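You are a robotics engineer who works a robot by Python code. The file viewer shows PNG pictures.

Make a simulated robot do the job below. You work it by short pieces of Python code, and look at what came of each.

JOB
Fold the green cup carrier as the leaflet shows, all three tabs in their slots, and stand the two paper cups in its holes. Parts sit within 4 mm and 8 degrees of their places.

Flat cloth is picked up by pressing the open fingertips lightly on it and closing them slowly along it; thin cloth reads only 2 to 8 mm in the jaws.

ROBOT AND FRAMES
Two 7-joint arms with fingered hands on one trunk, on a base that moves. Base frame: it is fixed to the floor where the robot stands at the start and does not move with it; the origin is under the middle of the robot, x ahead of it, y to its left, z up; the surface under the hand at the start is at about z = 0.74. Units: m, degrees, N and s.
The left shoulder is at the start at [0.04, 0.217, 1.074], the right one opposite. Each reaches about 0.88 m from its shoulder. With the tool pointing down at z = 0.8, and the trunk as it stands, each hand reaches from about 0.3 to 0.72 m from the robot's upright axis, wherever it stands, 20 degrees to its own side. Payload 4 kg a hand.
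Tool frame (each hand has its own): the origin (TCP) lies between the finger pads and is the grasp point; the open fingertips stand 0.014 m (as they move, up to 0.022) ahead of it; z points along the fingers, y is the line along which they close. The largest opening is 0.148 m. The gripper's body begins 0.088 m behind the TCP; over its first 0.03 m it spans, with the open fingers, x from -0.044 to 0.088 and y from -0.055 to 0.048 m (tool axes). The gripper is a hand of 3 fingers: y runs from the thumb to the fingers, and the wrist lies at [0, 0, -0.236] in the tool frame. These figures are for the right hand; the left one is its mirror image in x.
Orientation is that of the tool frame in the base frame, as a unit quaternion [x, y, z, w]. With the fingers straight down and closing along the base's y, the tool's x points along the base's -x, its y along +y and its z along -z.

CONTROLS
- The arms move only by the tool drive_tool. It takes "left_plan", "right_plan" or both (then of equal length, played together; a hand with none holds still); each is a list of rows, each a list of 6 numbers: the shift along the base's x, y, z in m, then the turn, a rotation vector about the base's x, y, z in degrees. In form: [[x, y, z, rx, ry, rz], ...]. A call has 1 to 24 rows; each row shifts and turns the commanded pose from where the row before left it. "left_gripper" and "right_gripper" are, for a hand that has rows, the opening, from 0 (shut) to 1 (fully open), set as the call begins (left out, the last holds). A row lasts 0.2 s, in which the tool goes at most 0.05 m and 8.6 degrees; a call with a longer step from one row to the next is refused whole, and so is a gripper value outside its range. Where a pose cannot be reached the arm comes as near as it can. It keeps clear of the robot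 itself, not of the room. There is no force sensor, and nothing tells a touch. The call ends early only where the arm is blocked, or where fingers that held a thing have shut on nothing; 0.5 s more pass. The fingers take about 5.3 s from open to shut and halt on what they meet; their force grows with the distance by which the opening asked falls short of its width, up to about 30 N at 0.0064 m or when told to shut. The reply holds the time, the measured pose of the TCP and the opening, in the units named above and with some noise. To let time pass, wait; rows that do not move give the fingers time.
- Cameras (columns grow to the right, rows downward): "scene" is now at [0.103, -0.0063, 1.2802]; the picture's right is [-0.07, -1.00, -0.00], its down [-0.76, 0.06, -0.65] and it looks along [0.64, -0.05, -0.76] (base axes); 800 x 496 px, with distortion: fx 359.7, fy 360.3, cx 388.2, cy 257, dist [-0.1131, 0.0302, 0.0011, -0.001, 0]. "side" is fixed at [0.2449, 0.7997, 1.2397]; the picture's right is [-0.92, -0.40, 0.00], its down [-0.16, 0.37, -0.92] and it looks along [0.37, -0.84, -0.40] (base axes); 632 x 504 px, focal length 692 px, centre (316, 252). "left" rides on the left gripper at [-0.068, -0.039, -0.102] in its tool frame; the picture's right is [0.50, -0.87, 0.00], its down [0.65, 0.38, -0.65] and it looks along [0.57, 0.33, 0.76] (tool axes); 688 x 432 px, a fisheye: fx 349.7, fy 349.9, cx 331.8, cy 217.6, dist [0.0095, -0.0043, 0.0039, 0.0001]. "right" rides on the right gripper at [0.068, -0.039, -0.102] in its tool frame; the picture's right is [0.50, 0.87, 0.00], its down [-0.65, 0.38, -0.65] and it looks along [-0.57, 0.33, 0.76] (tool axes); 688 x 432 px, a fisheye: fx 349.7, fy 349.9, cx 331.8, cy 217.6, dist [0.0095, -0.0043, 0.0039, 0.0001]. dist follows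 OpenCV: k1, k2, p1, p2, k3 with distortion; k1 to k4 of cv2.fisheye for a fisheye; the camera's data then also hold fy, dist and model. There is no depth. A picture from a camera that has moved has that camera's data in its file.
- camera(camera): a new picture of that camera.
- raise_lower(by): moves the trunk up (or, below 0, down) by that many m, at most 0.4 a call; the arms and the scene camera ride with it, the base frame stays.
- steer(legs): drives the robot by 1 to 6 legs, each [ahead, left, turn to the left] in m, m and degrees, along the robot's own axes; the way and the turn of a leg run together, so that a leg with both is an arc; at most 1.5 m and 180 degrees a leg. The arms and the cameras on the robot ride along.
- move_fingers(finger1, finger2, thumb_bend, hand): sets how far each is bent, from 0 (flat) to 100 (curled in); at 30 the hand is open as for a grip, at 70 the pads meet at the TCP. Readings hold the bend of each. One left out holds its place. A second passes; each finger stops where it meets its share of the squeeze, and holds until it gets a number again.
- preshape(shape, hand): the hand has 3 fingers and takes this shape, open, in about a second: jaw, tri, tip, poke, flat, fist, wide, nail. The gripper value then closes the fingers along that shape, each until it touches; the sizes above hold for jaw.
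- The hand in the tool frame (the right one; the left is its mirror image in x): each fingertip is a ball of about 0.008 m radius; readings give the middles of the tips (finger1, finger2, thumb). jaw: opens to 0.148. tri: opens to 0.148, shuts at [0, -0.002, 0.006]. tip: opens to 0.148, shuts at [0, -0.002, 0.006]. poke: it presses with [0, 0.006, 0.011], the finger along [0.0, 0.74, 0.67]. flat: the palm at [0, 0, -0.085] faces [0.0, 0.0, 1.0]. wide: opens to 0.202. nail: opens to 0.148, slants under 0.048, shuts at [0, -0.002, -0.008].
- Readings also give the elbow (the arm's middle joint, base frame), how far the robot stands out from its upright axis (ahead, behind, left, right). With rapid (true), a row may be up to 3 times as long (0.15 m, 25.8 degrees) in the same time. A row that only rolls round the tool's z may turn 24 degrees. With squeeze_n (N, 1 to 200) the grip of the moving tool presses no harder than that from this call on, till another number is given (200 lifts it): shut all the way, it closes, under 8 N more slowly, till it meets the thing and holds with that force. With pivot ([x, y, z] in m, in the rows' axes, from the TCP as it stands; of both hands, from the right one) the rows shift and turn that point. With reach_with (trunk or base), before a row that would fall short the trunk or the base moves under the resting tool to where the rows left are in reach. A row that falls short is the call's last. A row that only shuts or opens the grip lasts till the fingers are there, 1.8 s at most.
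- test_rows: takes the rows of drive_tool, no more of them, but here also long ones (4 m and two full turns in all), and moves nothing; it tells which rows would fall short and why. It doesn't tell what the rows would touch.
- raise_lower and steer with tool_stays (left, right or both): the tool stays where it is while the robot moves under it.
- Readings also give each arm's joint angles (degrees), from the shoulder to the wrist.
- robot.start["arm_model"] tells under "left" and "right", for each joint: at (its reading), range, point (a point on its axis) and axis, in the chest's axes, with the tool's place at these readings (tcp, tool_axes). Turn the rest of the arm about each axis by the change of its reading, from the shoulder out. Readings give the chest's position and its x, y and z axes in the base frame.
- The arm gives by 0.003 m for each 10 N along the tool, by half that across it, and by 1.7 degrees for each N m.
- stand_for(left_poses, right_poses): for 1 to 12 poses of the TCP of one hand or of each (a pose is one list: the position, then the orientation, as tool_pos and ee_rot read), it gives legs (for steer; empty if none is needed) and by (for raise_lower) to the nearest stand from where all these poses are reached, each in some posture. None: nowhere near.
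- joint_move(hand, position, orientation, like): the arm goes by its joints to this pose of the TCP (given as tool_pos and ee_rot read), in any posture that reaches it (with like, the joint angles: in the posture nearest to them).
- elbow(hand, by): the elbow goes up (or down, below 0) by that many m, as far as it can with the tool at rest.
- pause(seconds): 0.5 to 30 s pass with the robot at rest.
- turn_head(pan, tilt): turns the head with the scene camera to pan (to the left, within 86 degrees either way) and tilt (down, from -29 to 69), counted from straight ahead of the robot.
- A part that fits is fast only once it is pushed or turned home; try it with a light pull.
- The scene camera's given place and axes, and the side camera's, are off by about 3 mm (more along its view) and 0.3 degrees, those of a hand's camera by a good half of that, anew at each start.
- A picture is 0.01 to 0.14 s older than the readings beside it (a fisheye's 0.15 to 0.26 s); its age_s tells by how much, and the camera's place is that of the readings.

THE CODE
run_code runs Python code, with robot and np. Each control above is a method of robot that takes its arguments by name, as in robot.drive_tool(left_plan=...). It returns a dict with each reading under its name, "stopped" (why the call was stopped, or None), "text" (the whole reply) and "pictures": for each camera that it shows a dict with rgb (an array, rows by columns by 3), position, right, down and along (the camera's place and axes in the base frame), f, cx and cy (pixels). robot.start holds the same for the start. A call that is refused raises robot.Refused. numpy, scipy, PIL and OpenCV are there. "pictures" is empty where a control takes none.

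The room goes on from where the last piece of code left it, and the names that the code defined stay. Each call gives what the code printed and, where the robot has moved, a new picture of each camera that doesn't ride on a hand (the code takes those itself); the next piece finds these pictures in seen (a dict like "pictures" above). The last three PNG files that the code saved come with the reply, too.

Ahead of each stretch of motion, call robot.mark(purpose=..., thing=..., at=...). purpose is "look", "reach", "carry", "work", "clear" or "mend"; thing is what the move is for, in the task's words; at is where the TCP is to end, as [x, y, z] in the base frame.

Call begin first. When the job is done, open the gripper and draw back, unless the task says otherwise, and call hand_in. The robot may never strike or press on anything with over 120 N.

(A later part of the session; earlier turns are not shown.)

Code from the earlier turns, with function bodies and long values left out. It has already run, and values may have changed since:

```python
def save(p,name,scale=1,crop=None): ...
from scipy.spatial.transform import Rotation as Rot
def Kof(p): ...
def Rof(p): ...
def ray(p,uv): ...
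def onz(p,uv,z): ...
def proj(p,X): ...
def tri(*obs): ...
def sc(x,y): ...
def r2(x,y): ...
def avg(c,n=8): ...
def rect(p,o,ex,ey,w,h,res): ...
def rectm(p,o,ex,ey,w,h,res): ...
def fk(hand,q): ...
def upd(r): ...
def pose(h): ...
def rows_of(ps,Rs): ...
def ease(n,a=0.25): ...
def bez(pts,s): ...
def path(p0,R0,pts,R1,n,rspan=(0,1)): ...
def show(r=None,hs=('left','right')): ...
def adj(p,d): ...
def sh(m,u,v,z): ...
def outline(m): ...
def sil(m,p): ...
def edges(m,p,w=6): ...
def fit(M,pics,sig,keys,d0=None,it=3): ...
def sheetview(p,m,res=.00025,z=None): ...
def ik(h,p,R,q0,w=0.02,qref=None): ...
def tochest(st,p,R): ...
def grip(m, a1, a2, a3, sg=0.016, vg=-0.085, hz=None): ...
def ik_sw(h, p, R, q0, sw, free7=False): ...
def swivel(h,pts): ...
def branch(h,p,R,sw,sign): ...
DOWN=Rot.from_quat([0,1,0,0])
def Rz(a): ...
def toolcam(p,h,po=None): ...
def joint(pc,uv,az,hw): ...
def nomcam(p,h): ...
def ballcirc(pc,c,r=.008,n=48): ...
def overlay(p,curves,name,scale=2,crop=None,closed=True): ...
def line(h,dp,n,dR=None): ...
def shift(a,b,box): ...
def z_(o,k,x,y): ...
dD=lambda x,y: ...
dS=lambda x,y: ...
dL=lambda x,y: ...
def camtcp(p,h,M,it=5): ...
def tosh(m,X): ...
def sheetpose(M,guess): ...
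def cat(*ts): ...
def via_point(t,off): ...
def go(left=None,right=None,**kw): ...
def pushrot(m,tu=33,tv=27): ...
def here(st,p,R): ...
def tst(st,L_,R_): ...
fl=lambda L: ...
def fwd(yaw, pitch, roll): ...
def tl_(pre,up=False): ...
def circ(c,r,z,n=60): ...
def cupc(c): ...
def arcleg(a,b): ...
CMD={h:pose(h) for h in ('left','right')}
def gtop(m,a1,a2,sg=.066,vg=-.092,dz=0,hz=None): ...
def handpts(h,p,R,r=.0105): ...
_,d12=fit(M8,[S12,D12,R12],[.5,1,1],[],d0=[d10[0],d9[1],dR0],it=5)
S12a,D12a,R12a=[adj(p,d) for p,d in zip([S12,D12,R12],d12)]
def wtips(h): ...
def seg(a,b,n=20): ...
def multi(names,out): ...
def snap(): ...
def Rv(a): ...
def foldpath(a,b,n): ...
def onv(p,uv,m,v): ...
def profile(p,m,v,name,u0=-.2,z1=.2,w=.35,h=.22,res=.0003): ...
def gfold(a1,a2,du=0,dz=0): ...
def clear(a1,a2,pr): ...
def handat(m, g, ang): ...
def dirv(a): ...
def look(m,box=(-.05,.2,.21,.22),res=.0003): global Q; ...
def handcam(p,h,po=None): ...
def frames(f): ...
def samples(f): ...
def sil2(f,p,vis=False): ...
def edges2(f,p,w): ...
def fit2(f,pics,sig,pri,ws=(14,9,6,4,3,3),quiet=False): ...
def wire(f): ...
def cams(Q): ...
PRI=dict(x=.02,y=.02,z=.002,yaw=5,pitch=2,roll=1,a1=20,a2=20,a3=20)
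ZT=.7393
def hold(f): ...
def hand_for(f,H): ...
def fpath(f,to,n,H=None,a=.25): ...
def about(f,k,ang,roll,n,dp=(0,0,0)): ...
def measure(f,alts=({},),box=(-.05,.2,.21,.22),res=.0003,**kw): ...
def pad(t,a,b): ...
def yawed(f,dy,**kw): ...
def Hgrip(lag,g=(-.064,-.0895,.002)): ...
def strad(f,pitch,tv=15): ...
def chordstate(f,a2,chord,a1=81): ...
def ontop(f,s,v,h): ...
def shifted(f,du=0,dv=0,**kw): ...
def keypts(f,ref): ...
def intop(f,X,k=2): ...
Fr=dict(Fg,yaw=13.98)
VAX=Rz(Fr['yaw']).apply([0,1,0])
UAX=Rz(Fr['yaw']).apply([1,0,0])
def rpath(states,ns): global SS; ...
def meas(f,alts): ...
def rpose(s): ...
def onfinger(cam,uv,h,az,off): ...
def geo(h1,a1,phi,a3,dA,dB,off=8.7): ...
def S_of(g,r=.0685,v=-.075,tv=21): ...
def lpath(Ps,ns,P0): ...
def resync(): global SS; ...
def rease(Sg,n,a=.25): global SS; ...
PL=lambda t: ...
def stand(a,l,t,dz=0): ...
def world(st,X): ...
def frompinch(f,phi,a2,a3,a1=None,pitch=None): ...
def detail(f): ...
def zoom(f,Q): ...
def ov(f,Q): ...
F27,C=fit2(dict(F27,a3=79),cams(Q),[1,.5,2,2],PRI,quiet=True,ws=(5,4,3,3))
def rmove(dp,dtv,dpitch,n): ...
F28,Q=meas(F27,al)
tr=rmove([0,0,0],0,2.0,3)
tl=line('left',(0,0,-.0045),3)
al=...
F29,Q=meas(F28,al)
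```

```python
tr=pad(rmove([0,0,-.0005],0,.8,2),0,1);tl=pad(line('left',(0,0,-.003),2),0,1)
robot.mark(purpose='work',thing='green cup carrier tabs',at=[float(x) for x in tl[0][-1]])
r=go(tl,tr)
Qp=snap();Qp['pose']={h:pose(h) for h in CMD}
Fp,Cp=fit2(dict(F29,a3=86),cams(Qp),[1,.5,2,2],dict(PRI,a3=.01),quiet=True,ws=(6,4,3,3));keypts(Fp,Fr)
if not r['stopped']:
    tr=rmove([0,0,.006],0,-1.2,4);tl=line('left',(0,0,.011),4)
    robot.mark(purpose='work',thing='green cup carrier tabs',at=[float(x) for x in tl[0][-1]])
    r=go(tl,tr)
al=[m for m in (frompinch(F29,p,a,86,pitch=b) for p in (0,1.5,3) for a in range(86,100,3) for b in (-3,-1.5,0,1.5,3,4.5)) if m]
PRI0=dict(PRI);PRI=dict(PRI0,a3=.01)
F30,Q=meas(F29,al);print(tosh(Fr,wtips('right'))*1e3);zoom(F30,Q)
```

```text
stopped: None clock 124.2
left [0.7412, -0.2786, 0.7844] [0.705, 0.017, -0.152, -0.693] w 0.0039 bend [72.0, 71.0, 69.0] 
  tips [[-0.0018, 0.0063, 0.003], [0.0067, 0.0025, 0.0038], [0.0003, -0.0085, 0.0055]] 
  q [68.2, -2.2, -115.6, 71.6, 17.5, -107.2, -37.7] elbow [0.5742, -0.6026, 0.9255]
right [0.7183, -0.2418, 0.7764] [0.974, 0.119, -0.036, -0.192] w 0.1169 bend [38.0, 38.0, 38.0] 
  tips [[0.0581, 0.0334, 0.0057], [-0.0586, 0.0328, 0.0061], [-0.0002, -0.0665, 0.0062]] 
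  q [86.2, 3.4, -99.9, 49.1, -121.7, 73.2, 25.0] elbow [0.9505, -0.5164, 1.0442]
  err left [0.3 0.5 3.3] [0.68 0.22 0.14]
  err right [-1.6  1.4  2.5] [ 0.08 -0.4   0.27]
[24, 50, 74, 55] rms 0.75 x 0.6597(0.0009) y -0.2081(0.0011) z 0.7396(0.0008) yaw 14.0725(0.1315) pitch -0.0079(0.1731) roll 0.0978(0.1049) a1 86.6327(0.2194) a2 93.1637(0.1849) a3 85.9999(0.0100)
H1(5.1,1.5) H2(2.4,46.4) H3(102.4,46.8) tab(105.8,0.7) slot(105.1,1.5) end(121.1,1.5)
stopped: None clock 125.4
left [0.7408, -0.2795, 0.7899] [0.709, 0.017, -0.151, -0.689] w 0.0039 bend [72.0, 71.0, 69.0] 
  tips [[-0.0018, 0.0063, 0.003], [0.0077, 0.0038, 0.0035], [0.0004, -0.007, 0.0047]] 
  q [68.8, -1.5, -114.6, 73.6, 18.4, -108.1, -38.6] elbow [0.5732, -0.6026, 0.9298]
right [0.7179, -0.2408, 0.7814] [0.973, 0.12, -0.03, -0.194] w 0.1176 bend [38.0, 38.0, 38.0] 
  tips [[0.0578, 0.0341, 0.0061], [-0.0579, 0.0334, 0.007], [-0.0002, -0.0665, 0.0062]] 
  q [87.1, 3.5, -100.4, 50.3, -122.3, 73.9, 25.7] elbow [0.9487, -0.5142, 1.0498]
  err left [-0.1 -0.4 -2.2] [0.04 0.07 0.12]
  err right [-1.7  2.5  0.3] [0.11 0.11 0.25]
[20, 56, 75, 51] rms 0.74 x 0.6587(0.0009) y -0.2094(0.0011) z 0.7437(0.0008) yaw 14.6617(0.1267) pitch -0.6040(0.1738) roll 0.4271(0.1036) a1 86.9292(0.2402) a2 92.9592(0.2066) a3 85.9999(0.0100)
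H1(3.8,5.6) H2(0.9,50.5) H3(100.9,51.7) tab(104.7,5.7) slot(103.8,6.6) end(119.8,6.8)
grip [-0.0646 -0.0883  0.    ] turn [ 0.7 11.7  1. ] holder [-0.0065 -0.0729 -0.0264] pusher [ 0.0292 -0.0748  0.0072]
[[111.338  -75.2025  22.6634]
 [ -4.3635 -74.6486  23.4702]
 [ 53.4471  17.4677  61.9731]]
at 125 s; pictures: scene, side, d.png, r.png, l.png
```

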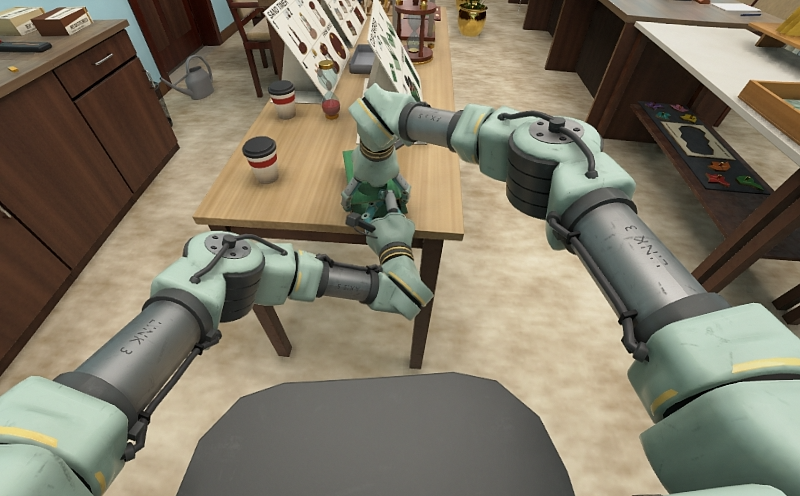

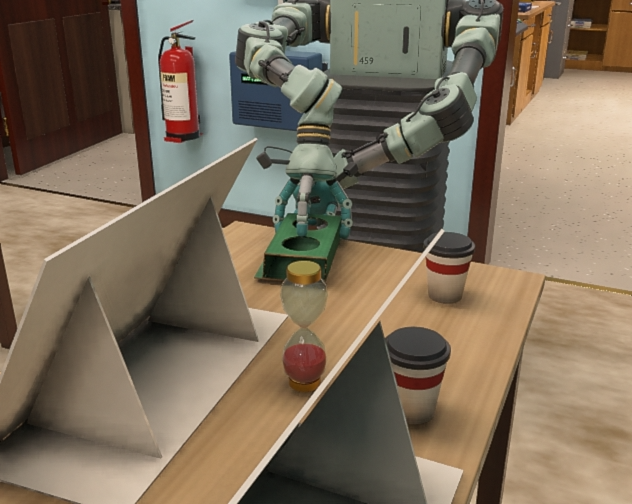

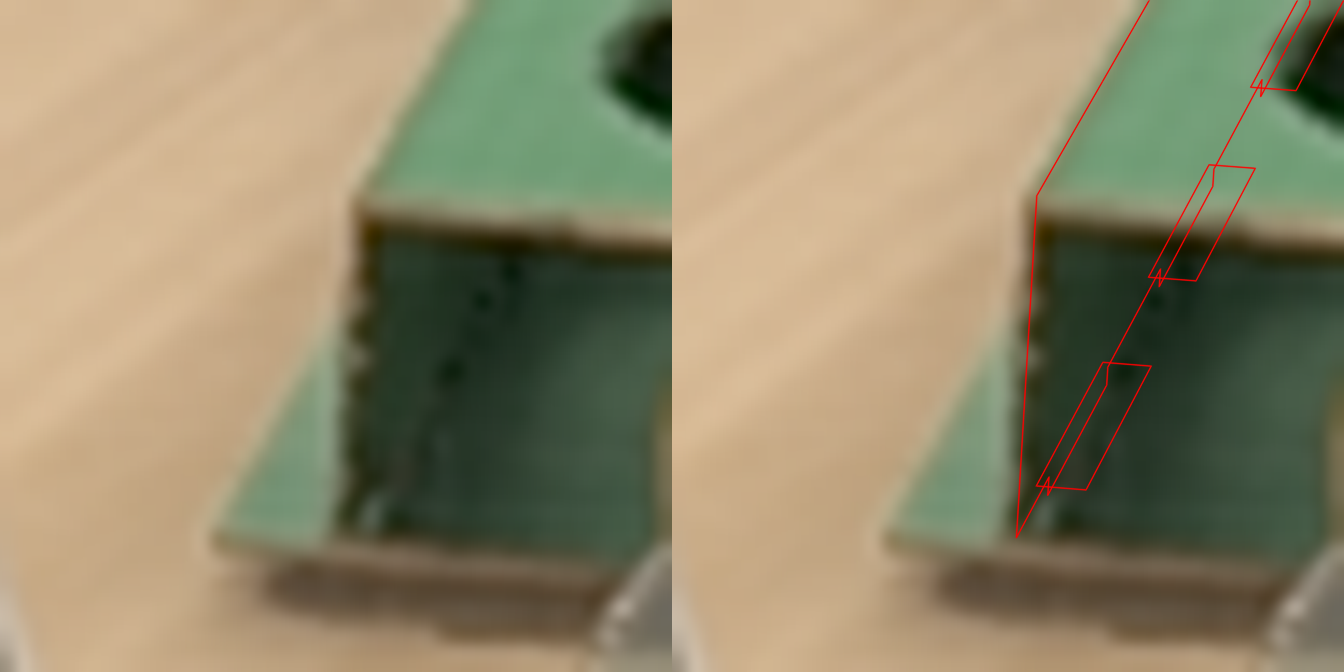

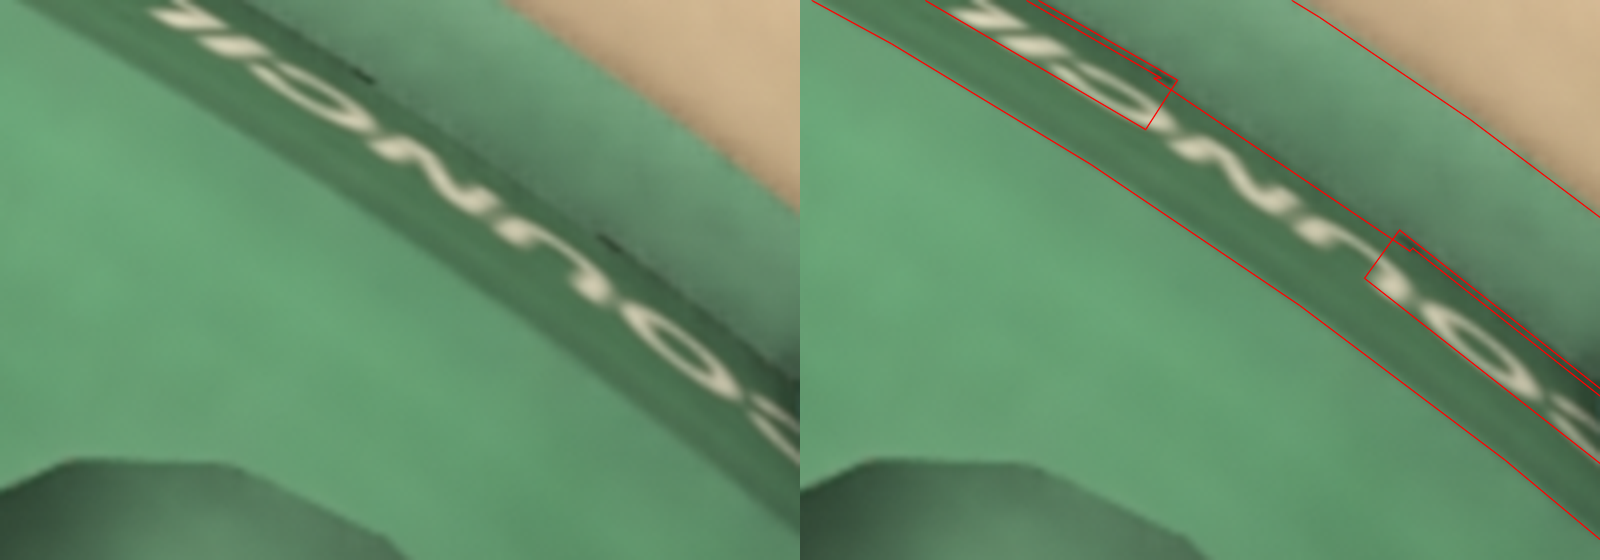

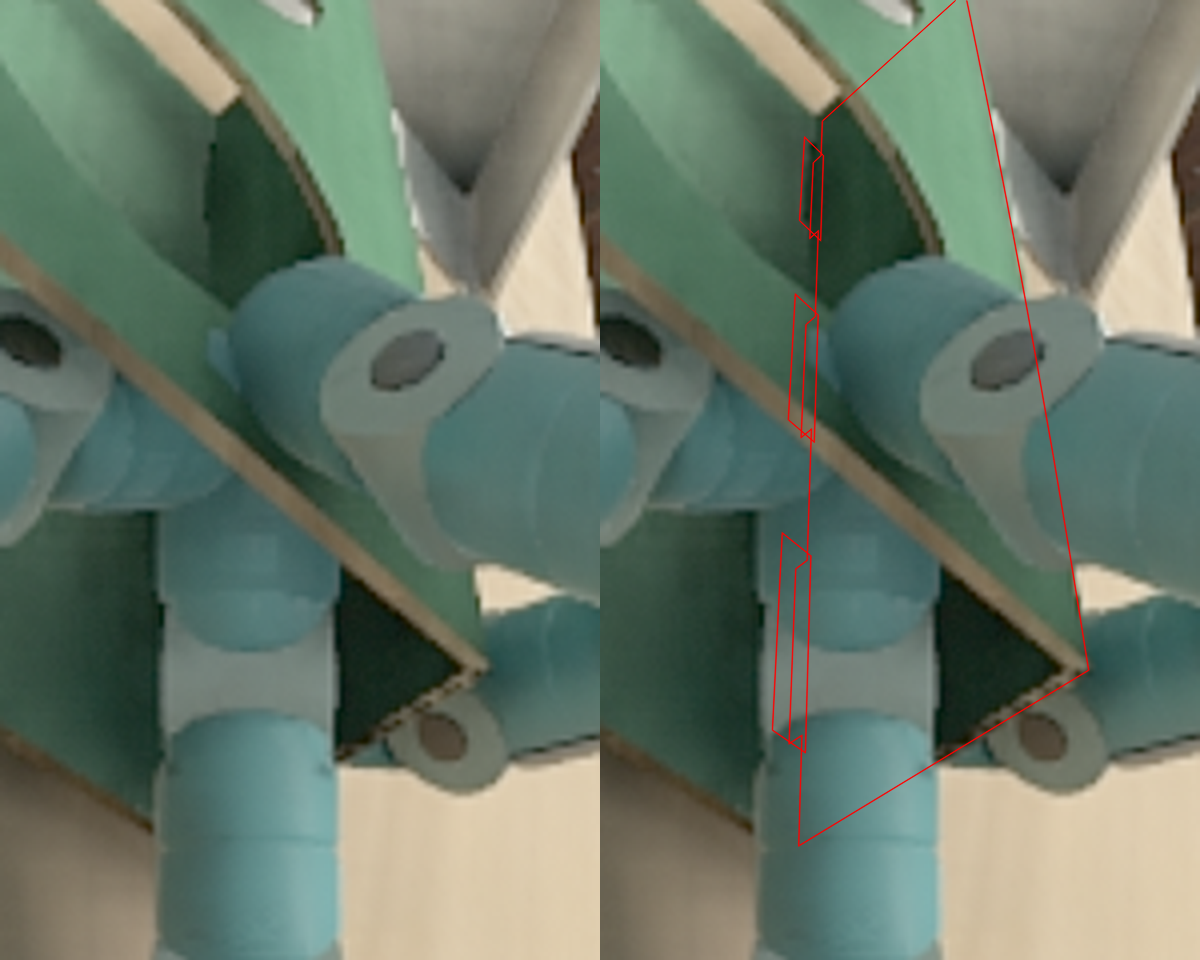

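```python
pl,Rl=CMD['left'];e=rmove(VAX*.03+[0,0,-.0053],0,.4,1);pr_,Rr=CMD['right']
tl=path(pl,Rl,[pl+VAX*.03,pl+VAX*.03+[0,0,-.007]],Rl,6)
tr=path(pr_,Rr,[pr_+VAX*.03,e[0][-1]],e[1][-1],6)
robot.mark(purpose='carry',thing='green cup carrier',at=[float(x) for x in tl[0][-1]])
r=go(tl,tr)
if r and not r['stopped']:
    tr=line('right',VAX*.003,4)
    robot.mark(purpose='clear',thing='green cup carrier',at=[float(x) for x in tr[0][-1]])
    r=go(right=tr,right_gripper=.97)
F31=dict(shifted(F30,0,.03),z=ZT,pitch=0,roll=0)
al=[m for m in (frompinch(dict(F31,yaw=y),0,a,179-a,pitch=0) for y in (13.5,14.5,15.5) for a in range(81,100,3)) if m]
F31,Q=meas(F31,al);print(tosh(Fr,wtips('right'))*1e3);zoom(F31,Q)
```

```text
stopped: None clock 126.9
left [0.7335, -0.2502, 0.7842] [0.707, 0.018, -0.152, -0.69] w 0.0039 bend [72.0, 71.0, 69.0] 
  tips [[-0.0018, 0.0063, 0.003], [0.0077, 0.0038, 0.0035], [0.0004, -0.007, 0.0047]] 
  q [70.5, -4.0, -118.4, 64.9, 17.7, -99.6, -38.1] elbow [0.5849, -0.598, 0.9396]
right [0.7111, -0.2112, 0.778] [0.973, 0.12, -0.031, -0.193] w 0.1168 bend [38.0, 38.0, 38.0] 
  tips [[0.057, 0.0341, 0.0069], [-0.0579, 0.0334, 0.007], [-0.0002, -0.0665, 0.0062]] 
  q [84.5, -6.1, -97.7, 25.7, -116.5, 72.3, 9.6] elbow [0.8905, -0.5321, 1.0363]
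  err left [-0.2 -0.2 -0.9] [0.29 0.11 0.26]
  err right [-1.3  3.   2.6] [ 0.09 -0.18  0.28]
stopped: None clock 128.9
right [0.7096, -0.2051, 0.7773] [0.973, 0.119, -0.031, -0.193] w 0.1432 bend [31.0, 31.0, 31.0] 
  tips [[0.0694, 0.0406, 0.0056], [-0.069, 0.0398, 0.0061], [-0.0001, -0.0805, 0.0061]] 
  q [84.0, -8.9, -96.8, 19.0, -115.3, 71.9, 5.5] elbow [0.8754, -0.5359, 1.0318]
  err right [-2.1  6.1  1.9] [ 0.08 -0.16  0.17]
[15, 51, 78, 49] rms 0.87 x 0.6527(0.0009) y -0.1792(0.0011) z 0.7397(0.0008) yaw 14.0052(0.1306) pitch -0.0884(0.1804) roll 0.1903(0.1115) a1 87.1680(0.2477) a2 92.7613(0.2182) a3 88.9998(0.0100)
H1(5.3,1.6) H2(3.0,46.5) H3(103.0,46.8) tab(103.9,0.6) slot(105.3,1.7) end(121.3,1.8)
grip [-0.0642 -0.0894  0.0015] turn [ 0.3 11.   0.4] holder [-0.0181 -0.0734 -0.0281] pusher [ 0.0307 -0.0741  0.0198]
[[123.3983 -44.8427  16.2666]
 [-14.9913 -44.2262  18.1051]
 [ 54.3135  67.0413  63.2238]]
at 129 s; pictures: scene, side, d.png, r.png, l.png
```

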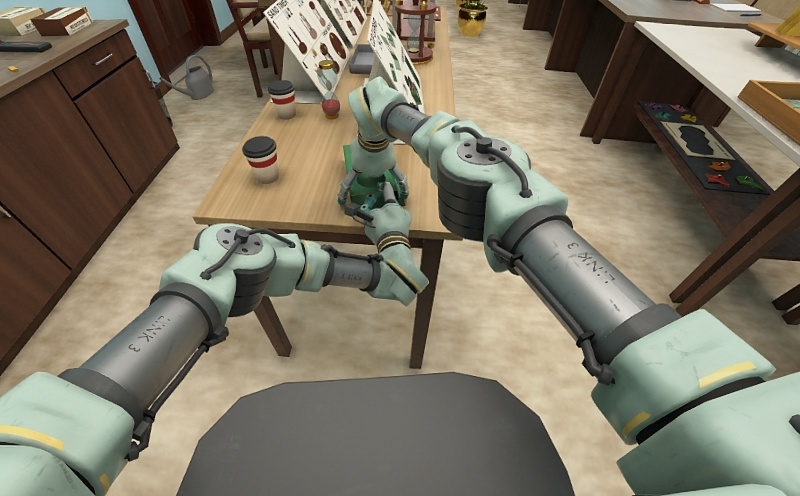

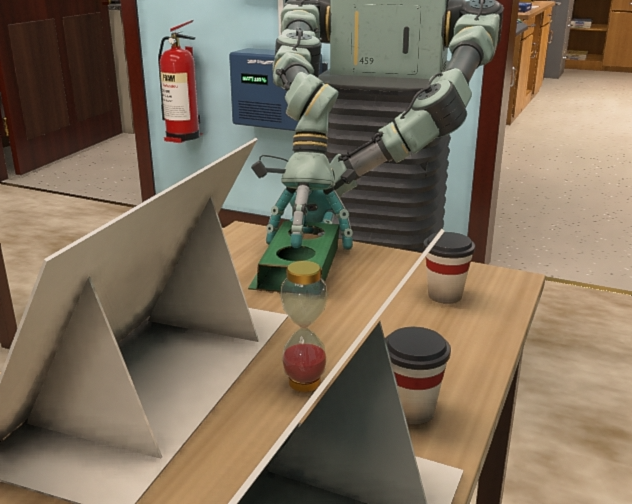

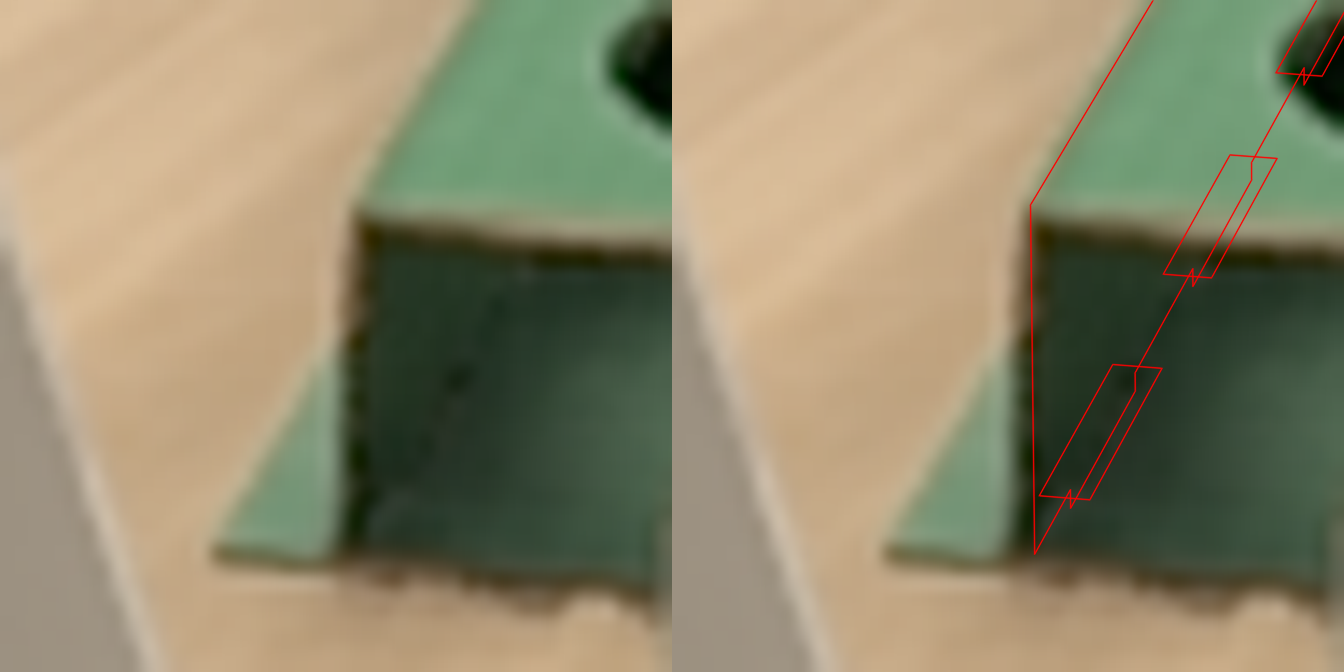

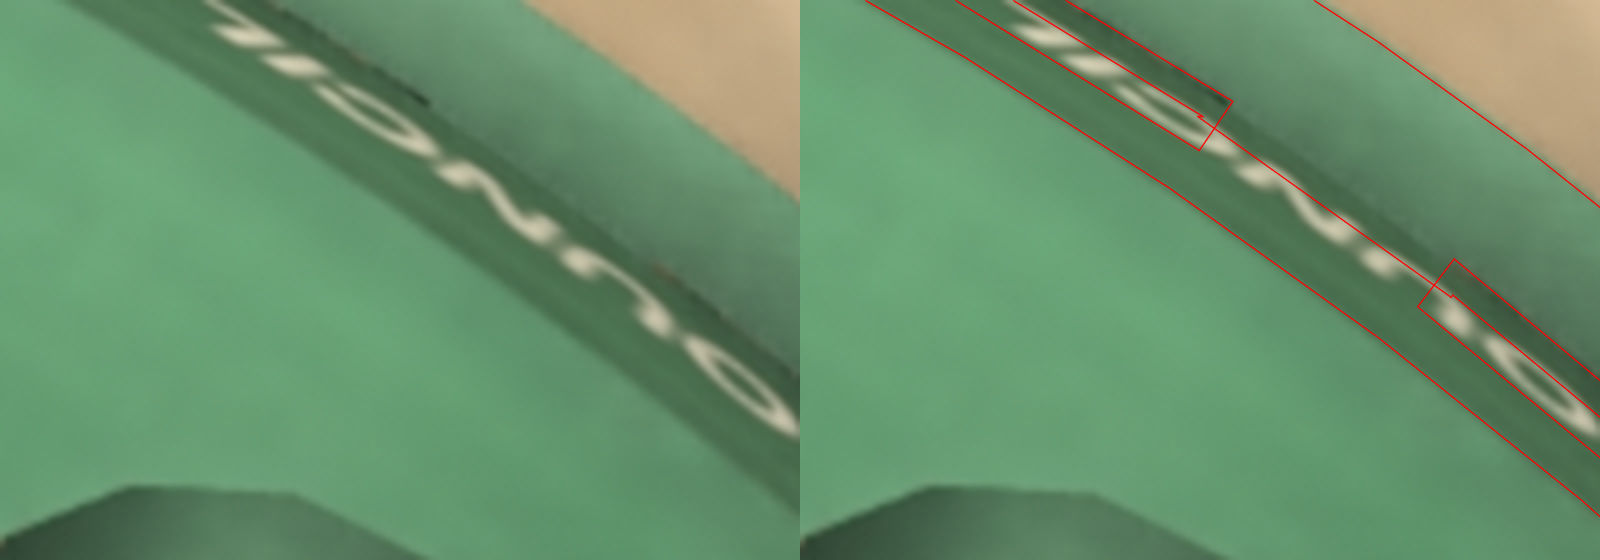

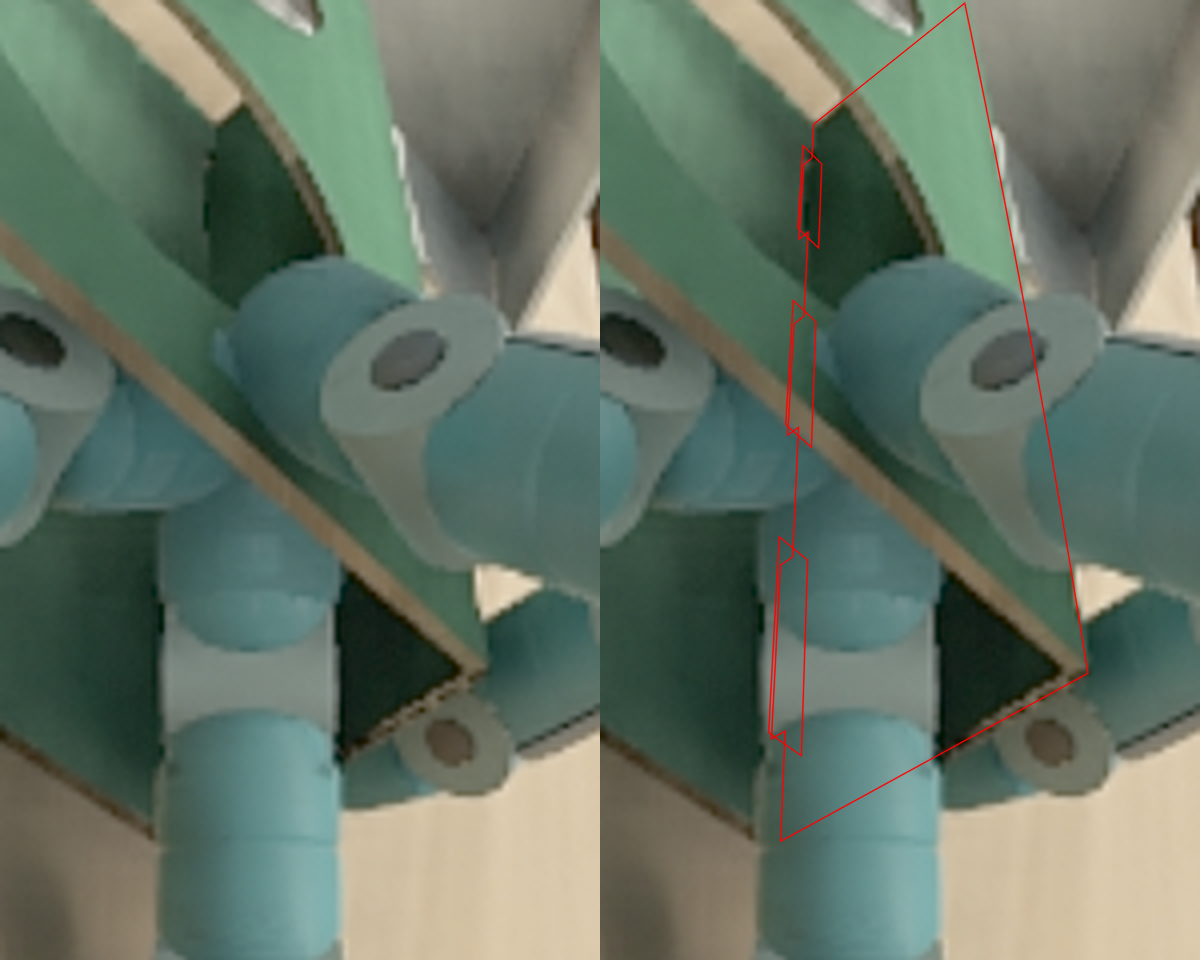

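```python
sc=adj(avg('scene',8),d12[0]);si=dict(D12a,rgb=avg('side',8)['rgb'])
def cupw(c,z0=ZT): return [np.c_[c[0]+r_*np.cos(T_),c[1]+r_*np.sin(T_),np.full(len(T_),z0+h_)] for r_,h_ in ((.026,0),(.0385,.083),(.0385,.089))]
T_=np.linspace(0,2*np.pi,48);cR=np.array([.449,-.1625]);cL=np.array([.413,.142])
overlay(sc,[proj(sc,c) for c in cupw(cR)+cupw(cL)],'sc.png',6,(220,0,400,200))
overlay(si,[proj(si,c) for c in cupw(cR)+cupw(cL)],'si.png',4,(240,210,500,504))
print(sc['position'],si['position'])
save(robot.start['pictures']['scene'],'s.png',2)
```

```text
[ 0.798  -0.8441  1.2764] [0.2458 0.8071 1.2389]
at 129 s; pictures: sc.png, si.png, s.png
```

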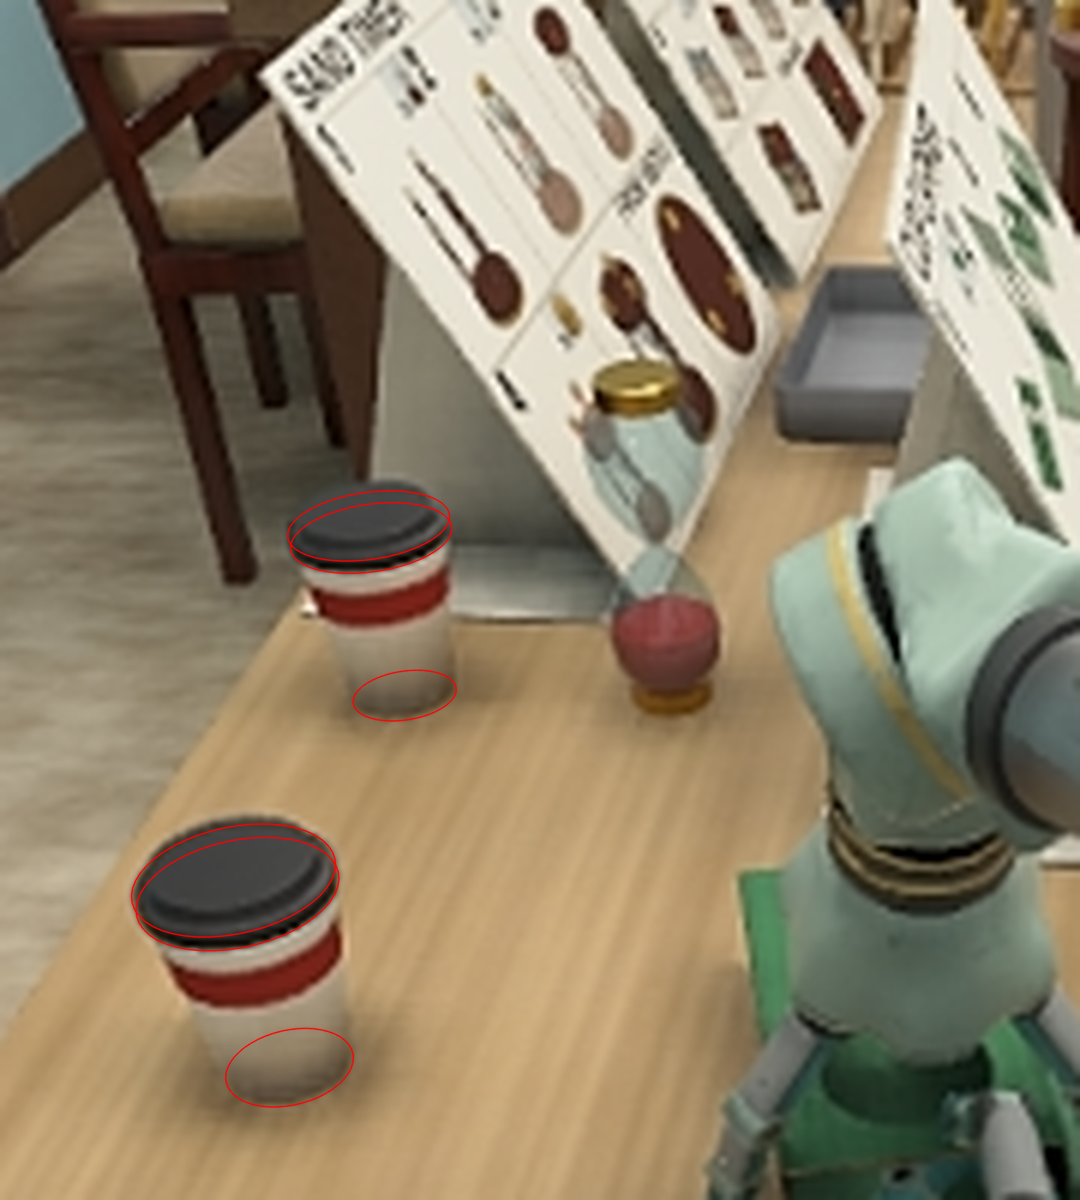

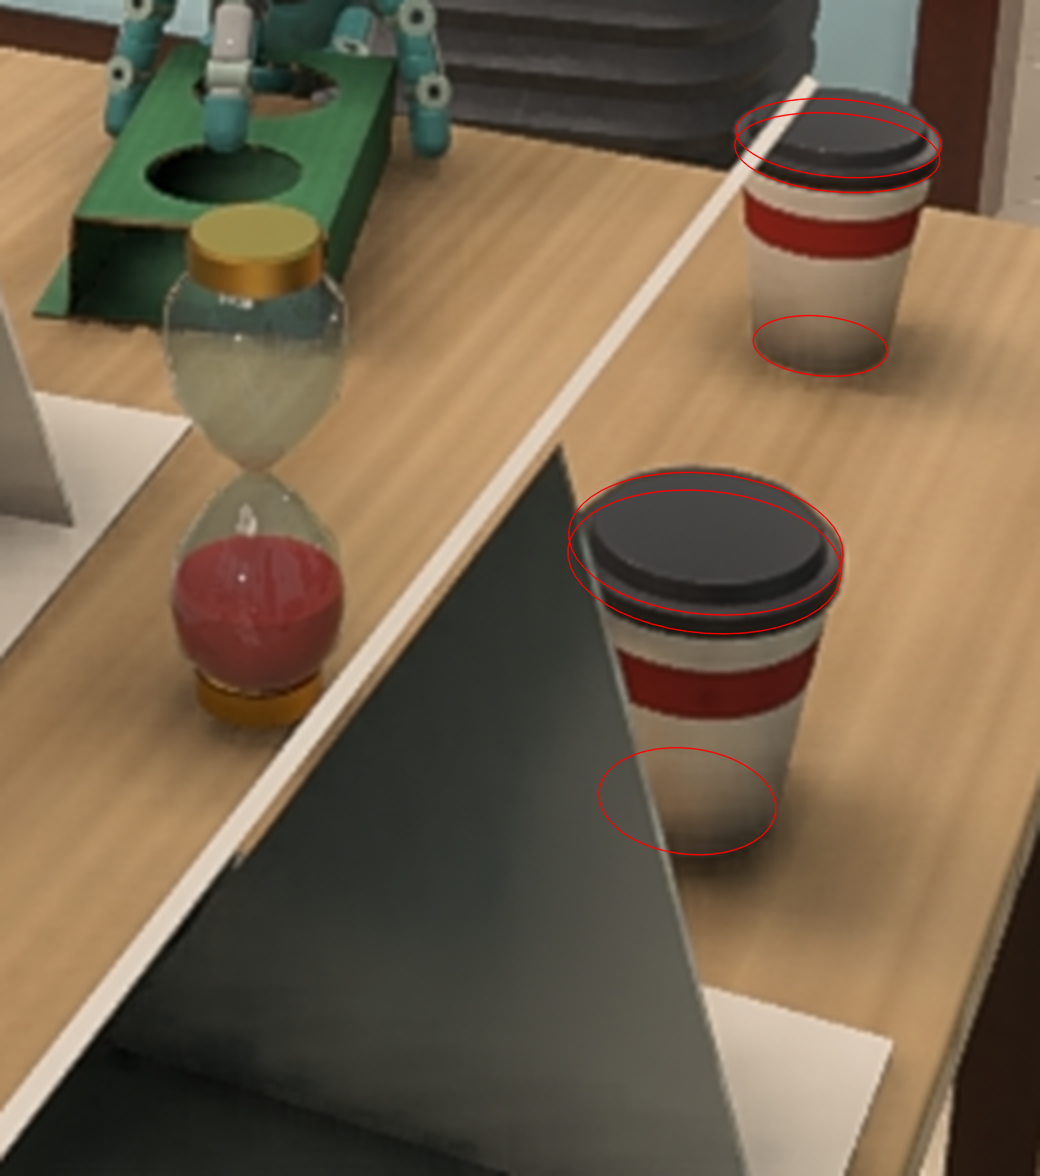

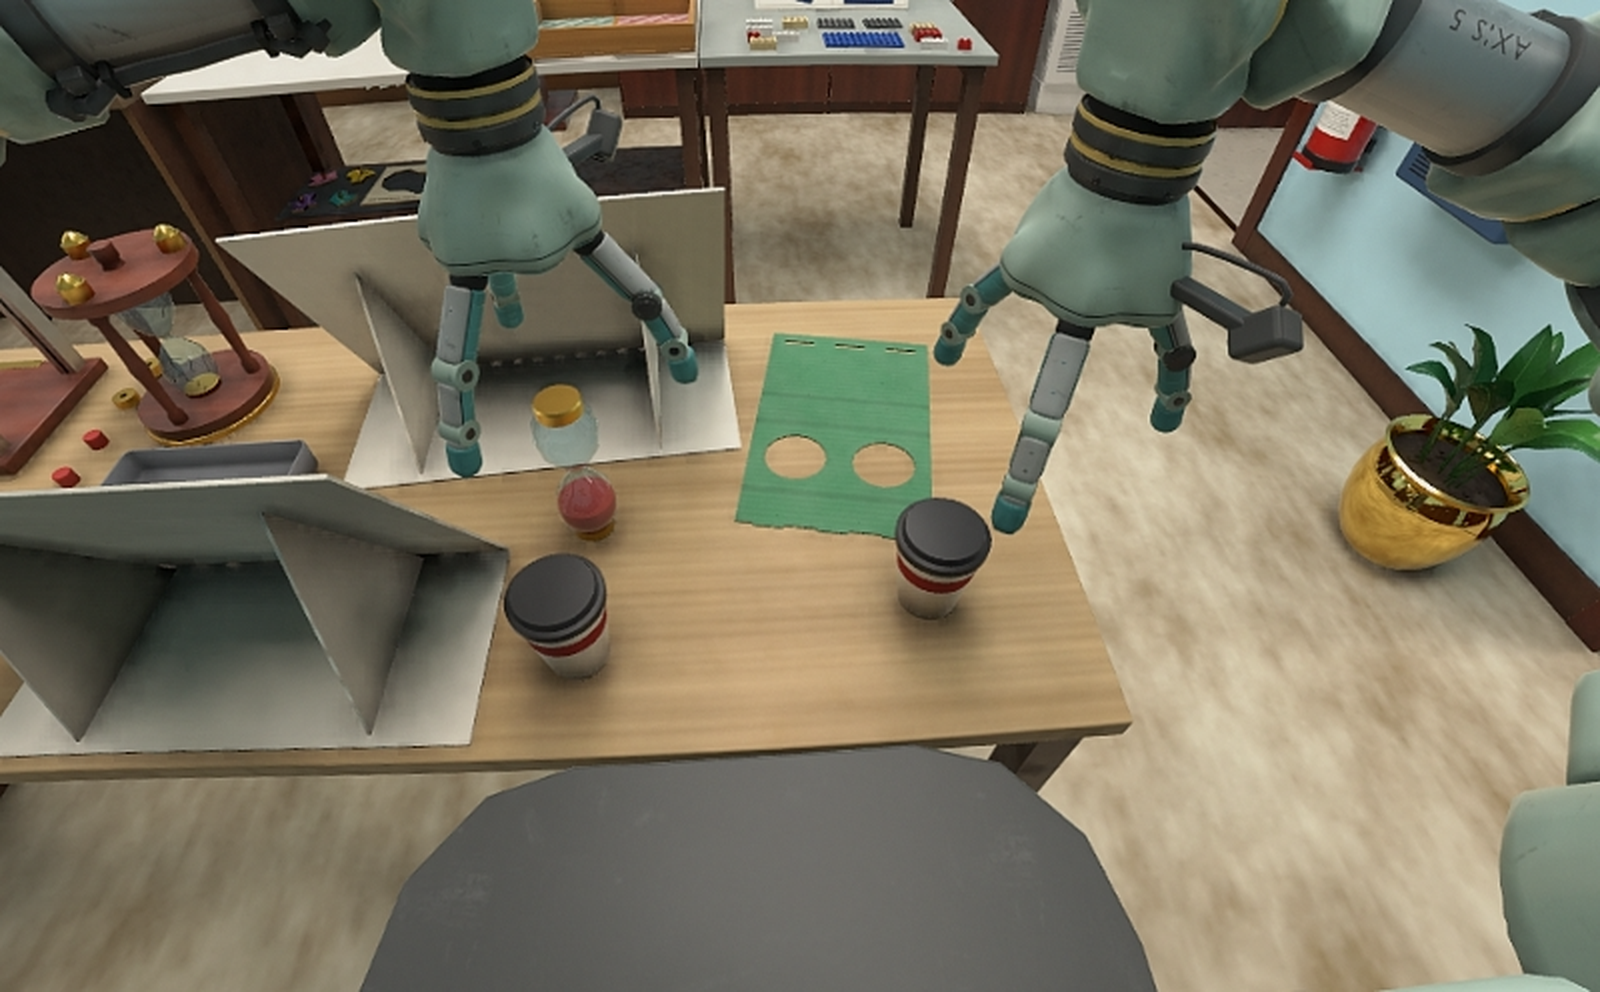

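```python
s0=robot.start['pictures']['scene']
print('near top',tri((sc,(220+260/6,77/6)),(si,(240+810/4,210+80/4)),(s0,(327/2,477/2))))
print('near base',onz(si,(240+892/4,210+1042/4),ZT+.002),onz(s0,(507/2,550/2),ZT+.002))
print('far top',tri((sc,(220+890/6,245/6)),(si,(512/2,279/2)),(s0,(724/2,188/2))))
def down(yaw,tilt=0,tdir=0):
    # yaw: world azimuth of the thumb; tilt: wrist leans toward azimuth tdir
    return Rot.from_rotvec(np.radians(tilt)*np.array([-np.sin(np.radians(tdir)),np.cos(np.radians(tdir)),0]))*Rz(yaw+90)*DOWN
print(down(0).apply([0,-1,0]),down(0,10,0).apply([0,0,-1]))
def holes(f): o,Rm=frames(f)[2];return [o+Rm@[-.05,v,-.0012] for v in (-.0461,.0461)]
hN,hF=holes(F31);print(hN,hF)
zg=ZT+.078
for st in ([.56,-.61,70,0],[.56,-.6,85,0]):
  print(st)
  for h,sg,c,t in (('left',-1,cL,10),('left',1,cL,10),('left',-1,hF,10),('left',1,hF,10),('right',1,cR,0),('right',1,hF,0)):
    print(' ',h,sg,np.round(c[:2],2),[branch(h,*tochest(st,np.r_[c[:2],zg],down(-90,t,-90)),sw,sg).round() for sw in (50,80,110)])
```

```text
near top (array([0.3773, 0.2191, 1.0038]), [0.001, 0.0018, 0.0028])
near base [0.3332 0.2238 0.7413] [0.5319 0.22   0.7413]
far top (array([ 0.6904, -0.0056,  1.0045]), [0.0012, 0.0031, 0.0036])
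[ 1. -0.  0.] [ 0.1736 -0.      0.9848]
[ 0.7102 -0.2126  0.787 ] [ 0.6879 -0.1231  0.7873]
[0.56, -0.61, 70, 0]
  left -1 [0.41 0.14] [array([  69.,   33.,  -42.,   55.,   90., -122.,   70.]), array([  82.,   39.,  -77.,   55.,  106., -102.,   67.]), array([  97.,   38., -114.,   55.,  124.,  -82.,   59.])]
  left 1 [0.41 0.14] [array([  69.,   33.,  -42.,   55., -174.,  122.,  165.]), array([  82.,   39.,  -77.,   55., -137.,  102., -177.]), array([  97.,   38., -114.,   55., -103.,   82., -168.])]
  left -1 [ 0.69 -0.12] [array([  64.,   12.,  -59.,  101.,  130., -164.,  165.]), array([  80.,   18.,  -82.,  101.,  115., -123.,  143.]), array([ 101.,   16., -110.,  101.,  113.,  -88.,  130.])]
  left 1 [ 0.69 -0.12] [array([  64.,   12.,  -59.,  101.,  162.,  164., -164.]), array([  80.,   18.,  -82.,  101., -150.,  123., -122.]), array([ 101.,   16., -110.,  101., -118.,   88., -101.])]
  right 1 [ 0.45 -0.16] [array([nan, nan, nan, nan, nan, nan, nan]), array([nan, nan, nan, nan, nan, nan, nan]), array([nan, nan, nan, nan, nan, nan, nan])]
  right 1 [ 0.69 -0.12] [array([ 66.,  -1., -57.,  81., 171., 157., 160.]), array([  82.,    4.,  -82.,   81., -138.,  118., -164.]), array([  99.,    3., -108.,   81., -103.,   88., -151.])]
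[0.56, -0.6, 85, 0]
  left -1 [0.41 0.14] [array([  83.,    5.,  -50.,   17.,   79., -101.,   45.]), array([ 86.,   6., -80.,  17., 106., -96.,  44.]), array([  90.,    6., -110.,   17.,  133.,  -89.,   42.])]
  left 1 [0.41 0.14] [array([  83.,    5.,  -50.,   17., -164.,  102.,  162.]), array([  86.,    6.,  -80.,   17., -132.,   96.,  167.]), array([  90.,    6., -110.,   17.,  -99.,   89.,  169.])]
  left -1 [ 0.69 -0.12] [array([  64.,   -6.,  -61.,   88.,  118., -158.,  148.]), array([  81.,   -0.,  -84.,   88.,  112., -119.,  131.]), array([  99.,   -2., -107.,   88.,  116.,  -87.,  120.])]
  left 1 [ 0.69 -0.12] [array([  64.,   -6.,  -61.,   88.,  160.,  158., -170.]), array([  81.,   -0.,  -84.,   88., -149.,  119., -129.]), array([  99.,   -2., -108.,   88., -115.,   87., -111.])]
  right 1 [ 0.45 -0.16] [array([  66.,  -14.,  -63.,   81.,  171.,  157., -171.]), array([  82.,   -9.,  -84.,   81., -138.,  118., -135.]), array([  99.,  -11., -106.,   81., -103.,   88., -122.])]
  right 1 [ 0.69 -0.12] [array([ 63.,  18., -55., 100., 173., 164., 169.]), array([  80.,   25.,  -80.,  100., -138.,  120., -152.]), array([ 102.,   23., -112.,  100., -106.,   85., -136.])]
at 129 s; pictures: none, as the robot has not moved
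```

```python
pl,Rl=CMD['left'];Rl2=Rv(-10)*Rl
t1=path(pl,Rl,[pl+[0,0,.001]],Rl2,3);t2=path(t1[0][-1],Rl2,[pl-VAX*.045+[0,0,.004]],Rl2,5)
tl=pad(cat(t1,t2),1,0)
p,R=CMD['right'];tr=path(p,R,[p+[0,0,.06]-VAX*.008,p+[0,0,.10]-VAX*.04],R,9)
robot.mark(purpose='clear',thing='green cup carrier',at=[float(x) for x in tl[0][-1]])
r=go(tl,tr,left_gripper=.14)
F32,Q=meas(dict(F31,a3=86),[{}])
for st in ([.54,-.61,52,0],[.54,-.61,58,0],[.58,-.61,56,0],[.62,-.60,60,0]):
  print(st)
  for c,y,z in ((cR,104,.92),(cR,104,zg),(hN,60,zg+.06),(cL,150,zg),(hF,104,zg)):
    print(' ',np.round(c[:2],2),[branch('left',*tochest(st,np.r_[c[:2],z],down(y)),sw,-1).round() for sw in (75,95)])
```

```text
stopped: None clock 131.0
left [0.7459, -0.2942, 0.7872] [0.704, 0.078, -0.09, -0.7] w 0.0207 bend [65.0, 64.0, 65.0] 
  tips [[-0.0156, 0.0085, 0.0059], [0.0154, 0.0091, 0.005], [0.0, -0.018, 0.0055]] 
  q [66.6, -0.4, -112.1, 76.6, 16.7, -110.8, -29.8] elbow [0.5645, -0.6099, 0.9173]
right [0.7195, -0.2482, 0.8764] [0.973, 0.119, -0.031, -0.194] w 0.1432 bend [31.0, 31.0, 31.0] 
  tips [[0.0694, 0.0406, 0.0056], [-0.069, 0.0398, 0.0061], [-0.0001, -0.0805, 0.0061]] 
  q [96.5, 5.6, -99.8, 55.8, -119.2, 82.1, 23.7] elbow [0.9658, -0.5134, 1.1117]
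  err left [ 1.4 -0.5 -1.9] [0.07 0.09 0.09]
  err right [-1.9  1.9  1. ] [ 0.19 -0.15  0.16]
[61, 58, 89, 56] rms 0.74 x 0.6530(0.0009) y -0.1798(0.0011) z 0.7398(0.0008) yaw 14.3224(0.1206) pitch 0.1189(0.1976) roll -0.0192(0.1014) a1 87.3741(0.3810) a2 92.6518(0.3485) a3 85.9998(0.0100)
H1(5.4,1.7) H2(3.5,46.6) H3(103.5,46.4) tab(106.6,0.3) slot(105.4,1.5) end(121.4,1.4)
grip [-0.0636 -0.1338 -0.0014] turn [0.2 0.9 0.7] holder [-0.0202 -0.1169  0.0704] pusher [-0.0675 -0.1183  0.023 ]
[0.54, -0.61, 52, 0]
  [ 0.45 -0.16] [array([ -66.,  101.,   83.,  138.,  147., -121.,  -27.]), array([ -31.,  106.,   41.,  138.,  139., -105.,  -38.])]
  [ 0.45 -0.16] [array([-66., 101.,  58., 140., 116., -97., -38.]), array([-66., 101.,  58., 140., 116., -97., -38.])]
  [ 0.71 -0.21] [array([  82.,   30.,  -72.,  117.,  140., -134.,  -36.]), array([  99.,   32.,  -94.,  117.,  131., -106.,  -54.])]
  [0.41 0.14] [array([  73.,   60.,  -62.,   61.,  117., -119.,  -44.]), array([  90.,   62.,  -96.,   61.,  125., -103.,  -51.])]
  [ 0.69 -0.12] [array([  74.,   38.,  -71.,  107.,  126., -128.,  -16.]), array([  92.,   40.,  -97.,  107.,  121., -102.,  -29.])]
[0.54, -0.61, 58, 0]
  [ 0.45 -0.16] [array([ -66.,  110.,   80.,  134.,  142., -114.,  -32.]), array([ -53.,  112.,   63.,  134.,  139., -106.,  -38.])]
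  [ 0.45 -0.16] [array([  52.,   66.,  -48.,  136.,  132., -132.,  -22.]), array([  95.,   71., -101.,  136.,  118., -102.,  -37.])]
  [ 0.71 -0.21] [array([  82.,   23.,  -73.,  112.,  139., -134.,  -40.]), array([  98.,   25.,  -93.,  112.,  131., -106.,  -57.])]
  [0.41 0.14] [array([  78.,   50.,  -68.,   53.,  116., -118.,  -48.]), array([  90.,   51.,  -95.,   53.,  126., -104.,  -54.])]
  [ 0.69 -0.12] [array([  76.,   30.,  -73.,  101.,  125., -127.,  -21.]), array([  91.,   31.,  -96.,  101.,  122., -102.,  -32.])]
[0.58, -0.61, 56, 0]
  [ 0.45 -0.16] [array([ -66.,   99.,   83.,  137.,  147., -122.,  -33.]), array([ -26.,  105.,   36.,  137.,  139., -105.,  -45.])]
  [ 0.45 -0.16] [array([-66.,  99.,  58., 139., 117., -98., -45.]), array([-66.,  99.,  58., 139., 117., -98., -45.])]
  [ 0.71 -0.21] [array([  81.,   31.,  -71.,  121.,  141., -135.,  -37.]), array([  99.,   33.,  -94.,  121.,  130., -105.,  -55.])]
  [0.41 0.14] [array([  75.,   58.,  -64.,   56.,  116., -119.,  -50.]), array([  90.,   59.,  -96.,   56.,  126., -103.,  -57.])]
  [ 0.69 -0.12] [array([  73.,   39.,  -71.,  110.,  127., -128.,  -18.]), array([  92.,   40.,  -97.,  110.,  121., -102.,  -31.])]
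[0.62, -0.6, 60, 0]
  [ 0.45 -0.16] [array([ -66.,   98.,   83.,  137.,  148., -123.,  -38.]), array([ -19.,  104.,   29.,  137.,  139., -105.,  -51.])]
  [ 0.45 -0.16] [array([ -66.,   97.,   59.,  139.,  117., -100.,  -50.]), array([ -66.,   97.,   59.,  139.,  117., -100.,  -50.])]
  [ 0.71 -0.21] [array([  81.,   31.,  -71.,  125.,  143., -135.,  -37.]), array([  99.,   34.,  -94.,  125.,  130., -105.,  -55.])]
  [0.41 0.14] [array([  76.,   56.,  -65.,   55.,  116., -118.,  -54.]), array([  90.,   57.,  -95.,   55.,  126., -104.,  -60.])]
  [ 0.69 -0.12] [array([  73.,   40.,  -71.,  114.,  127., -129.,  -19.]), array([  92.,   41.,  -97.,  114.,  121., -102.,  -32.])]
at 131 s; pictures: scene, side, l.png, r.png, pr.png
```

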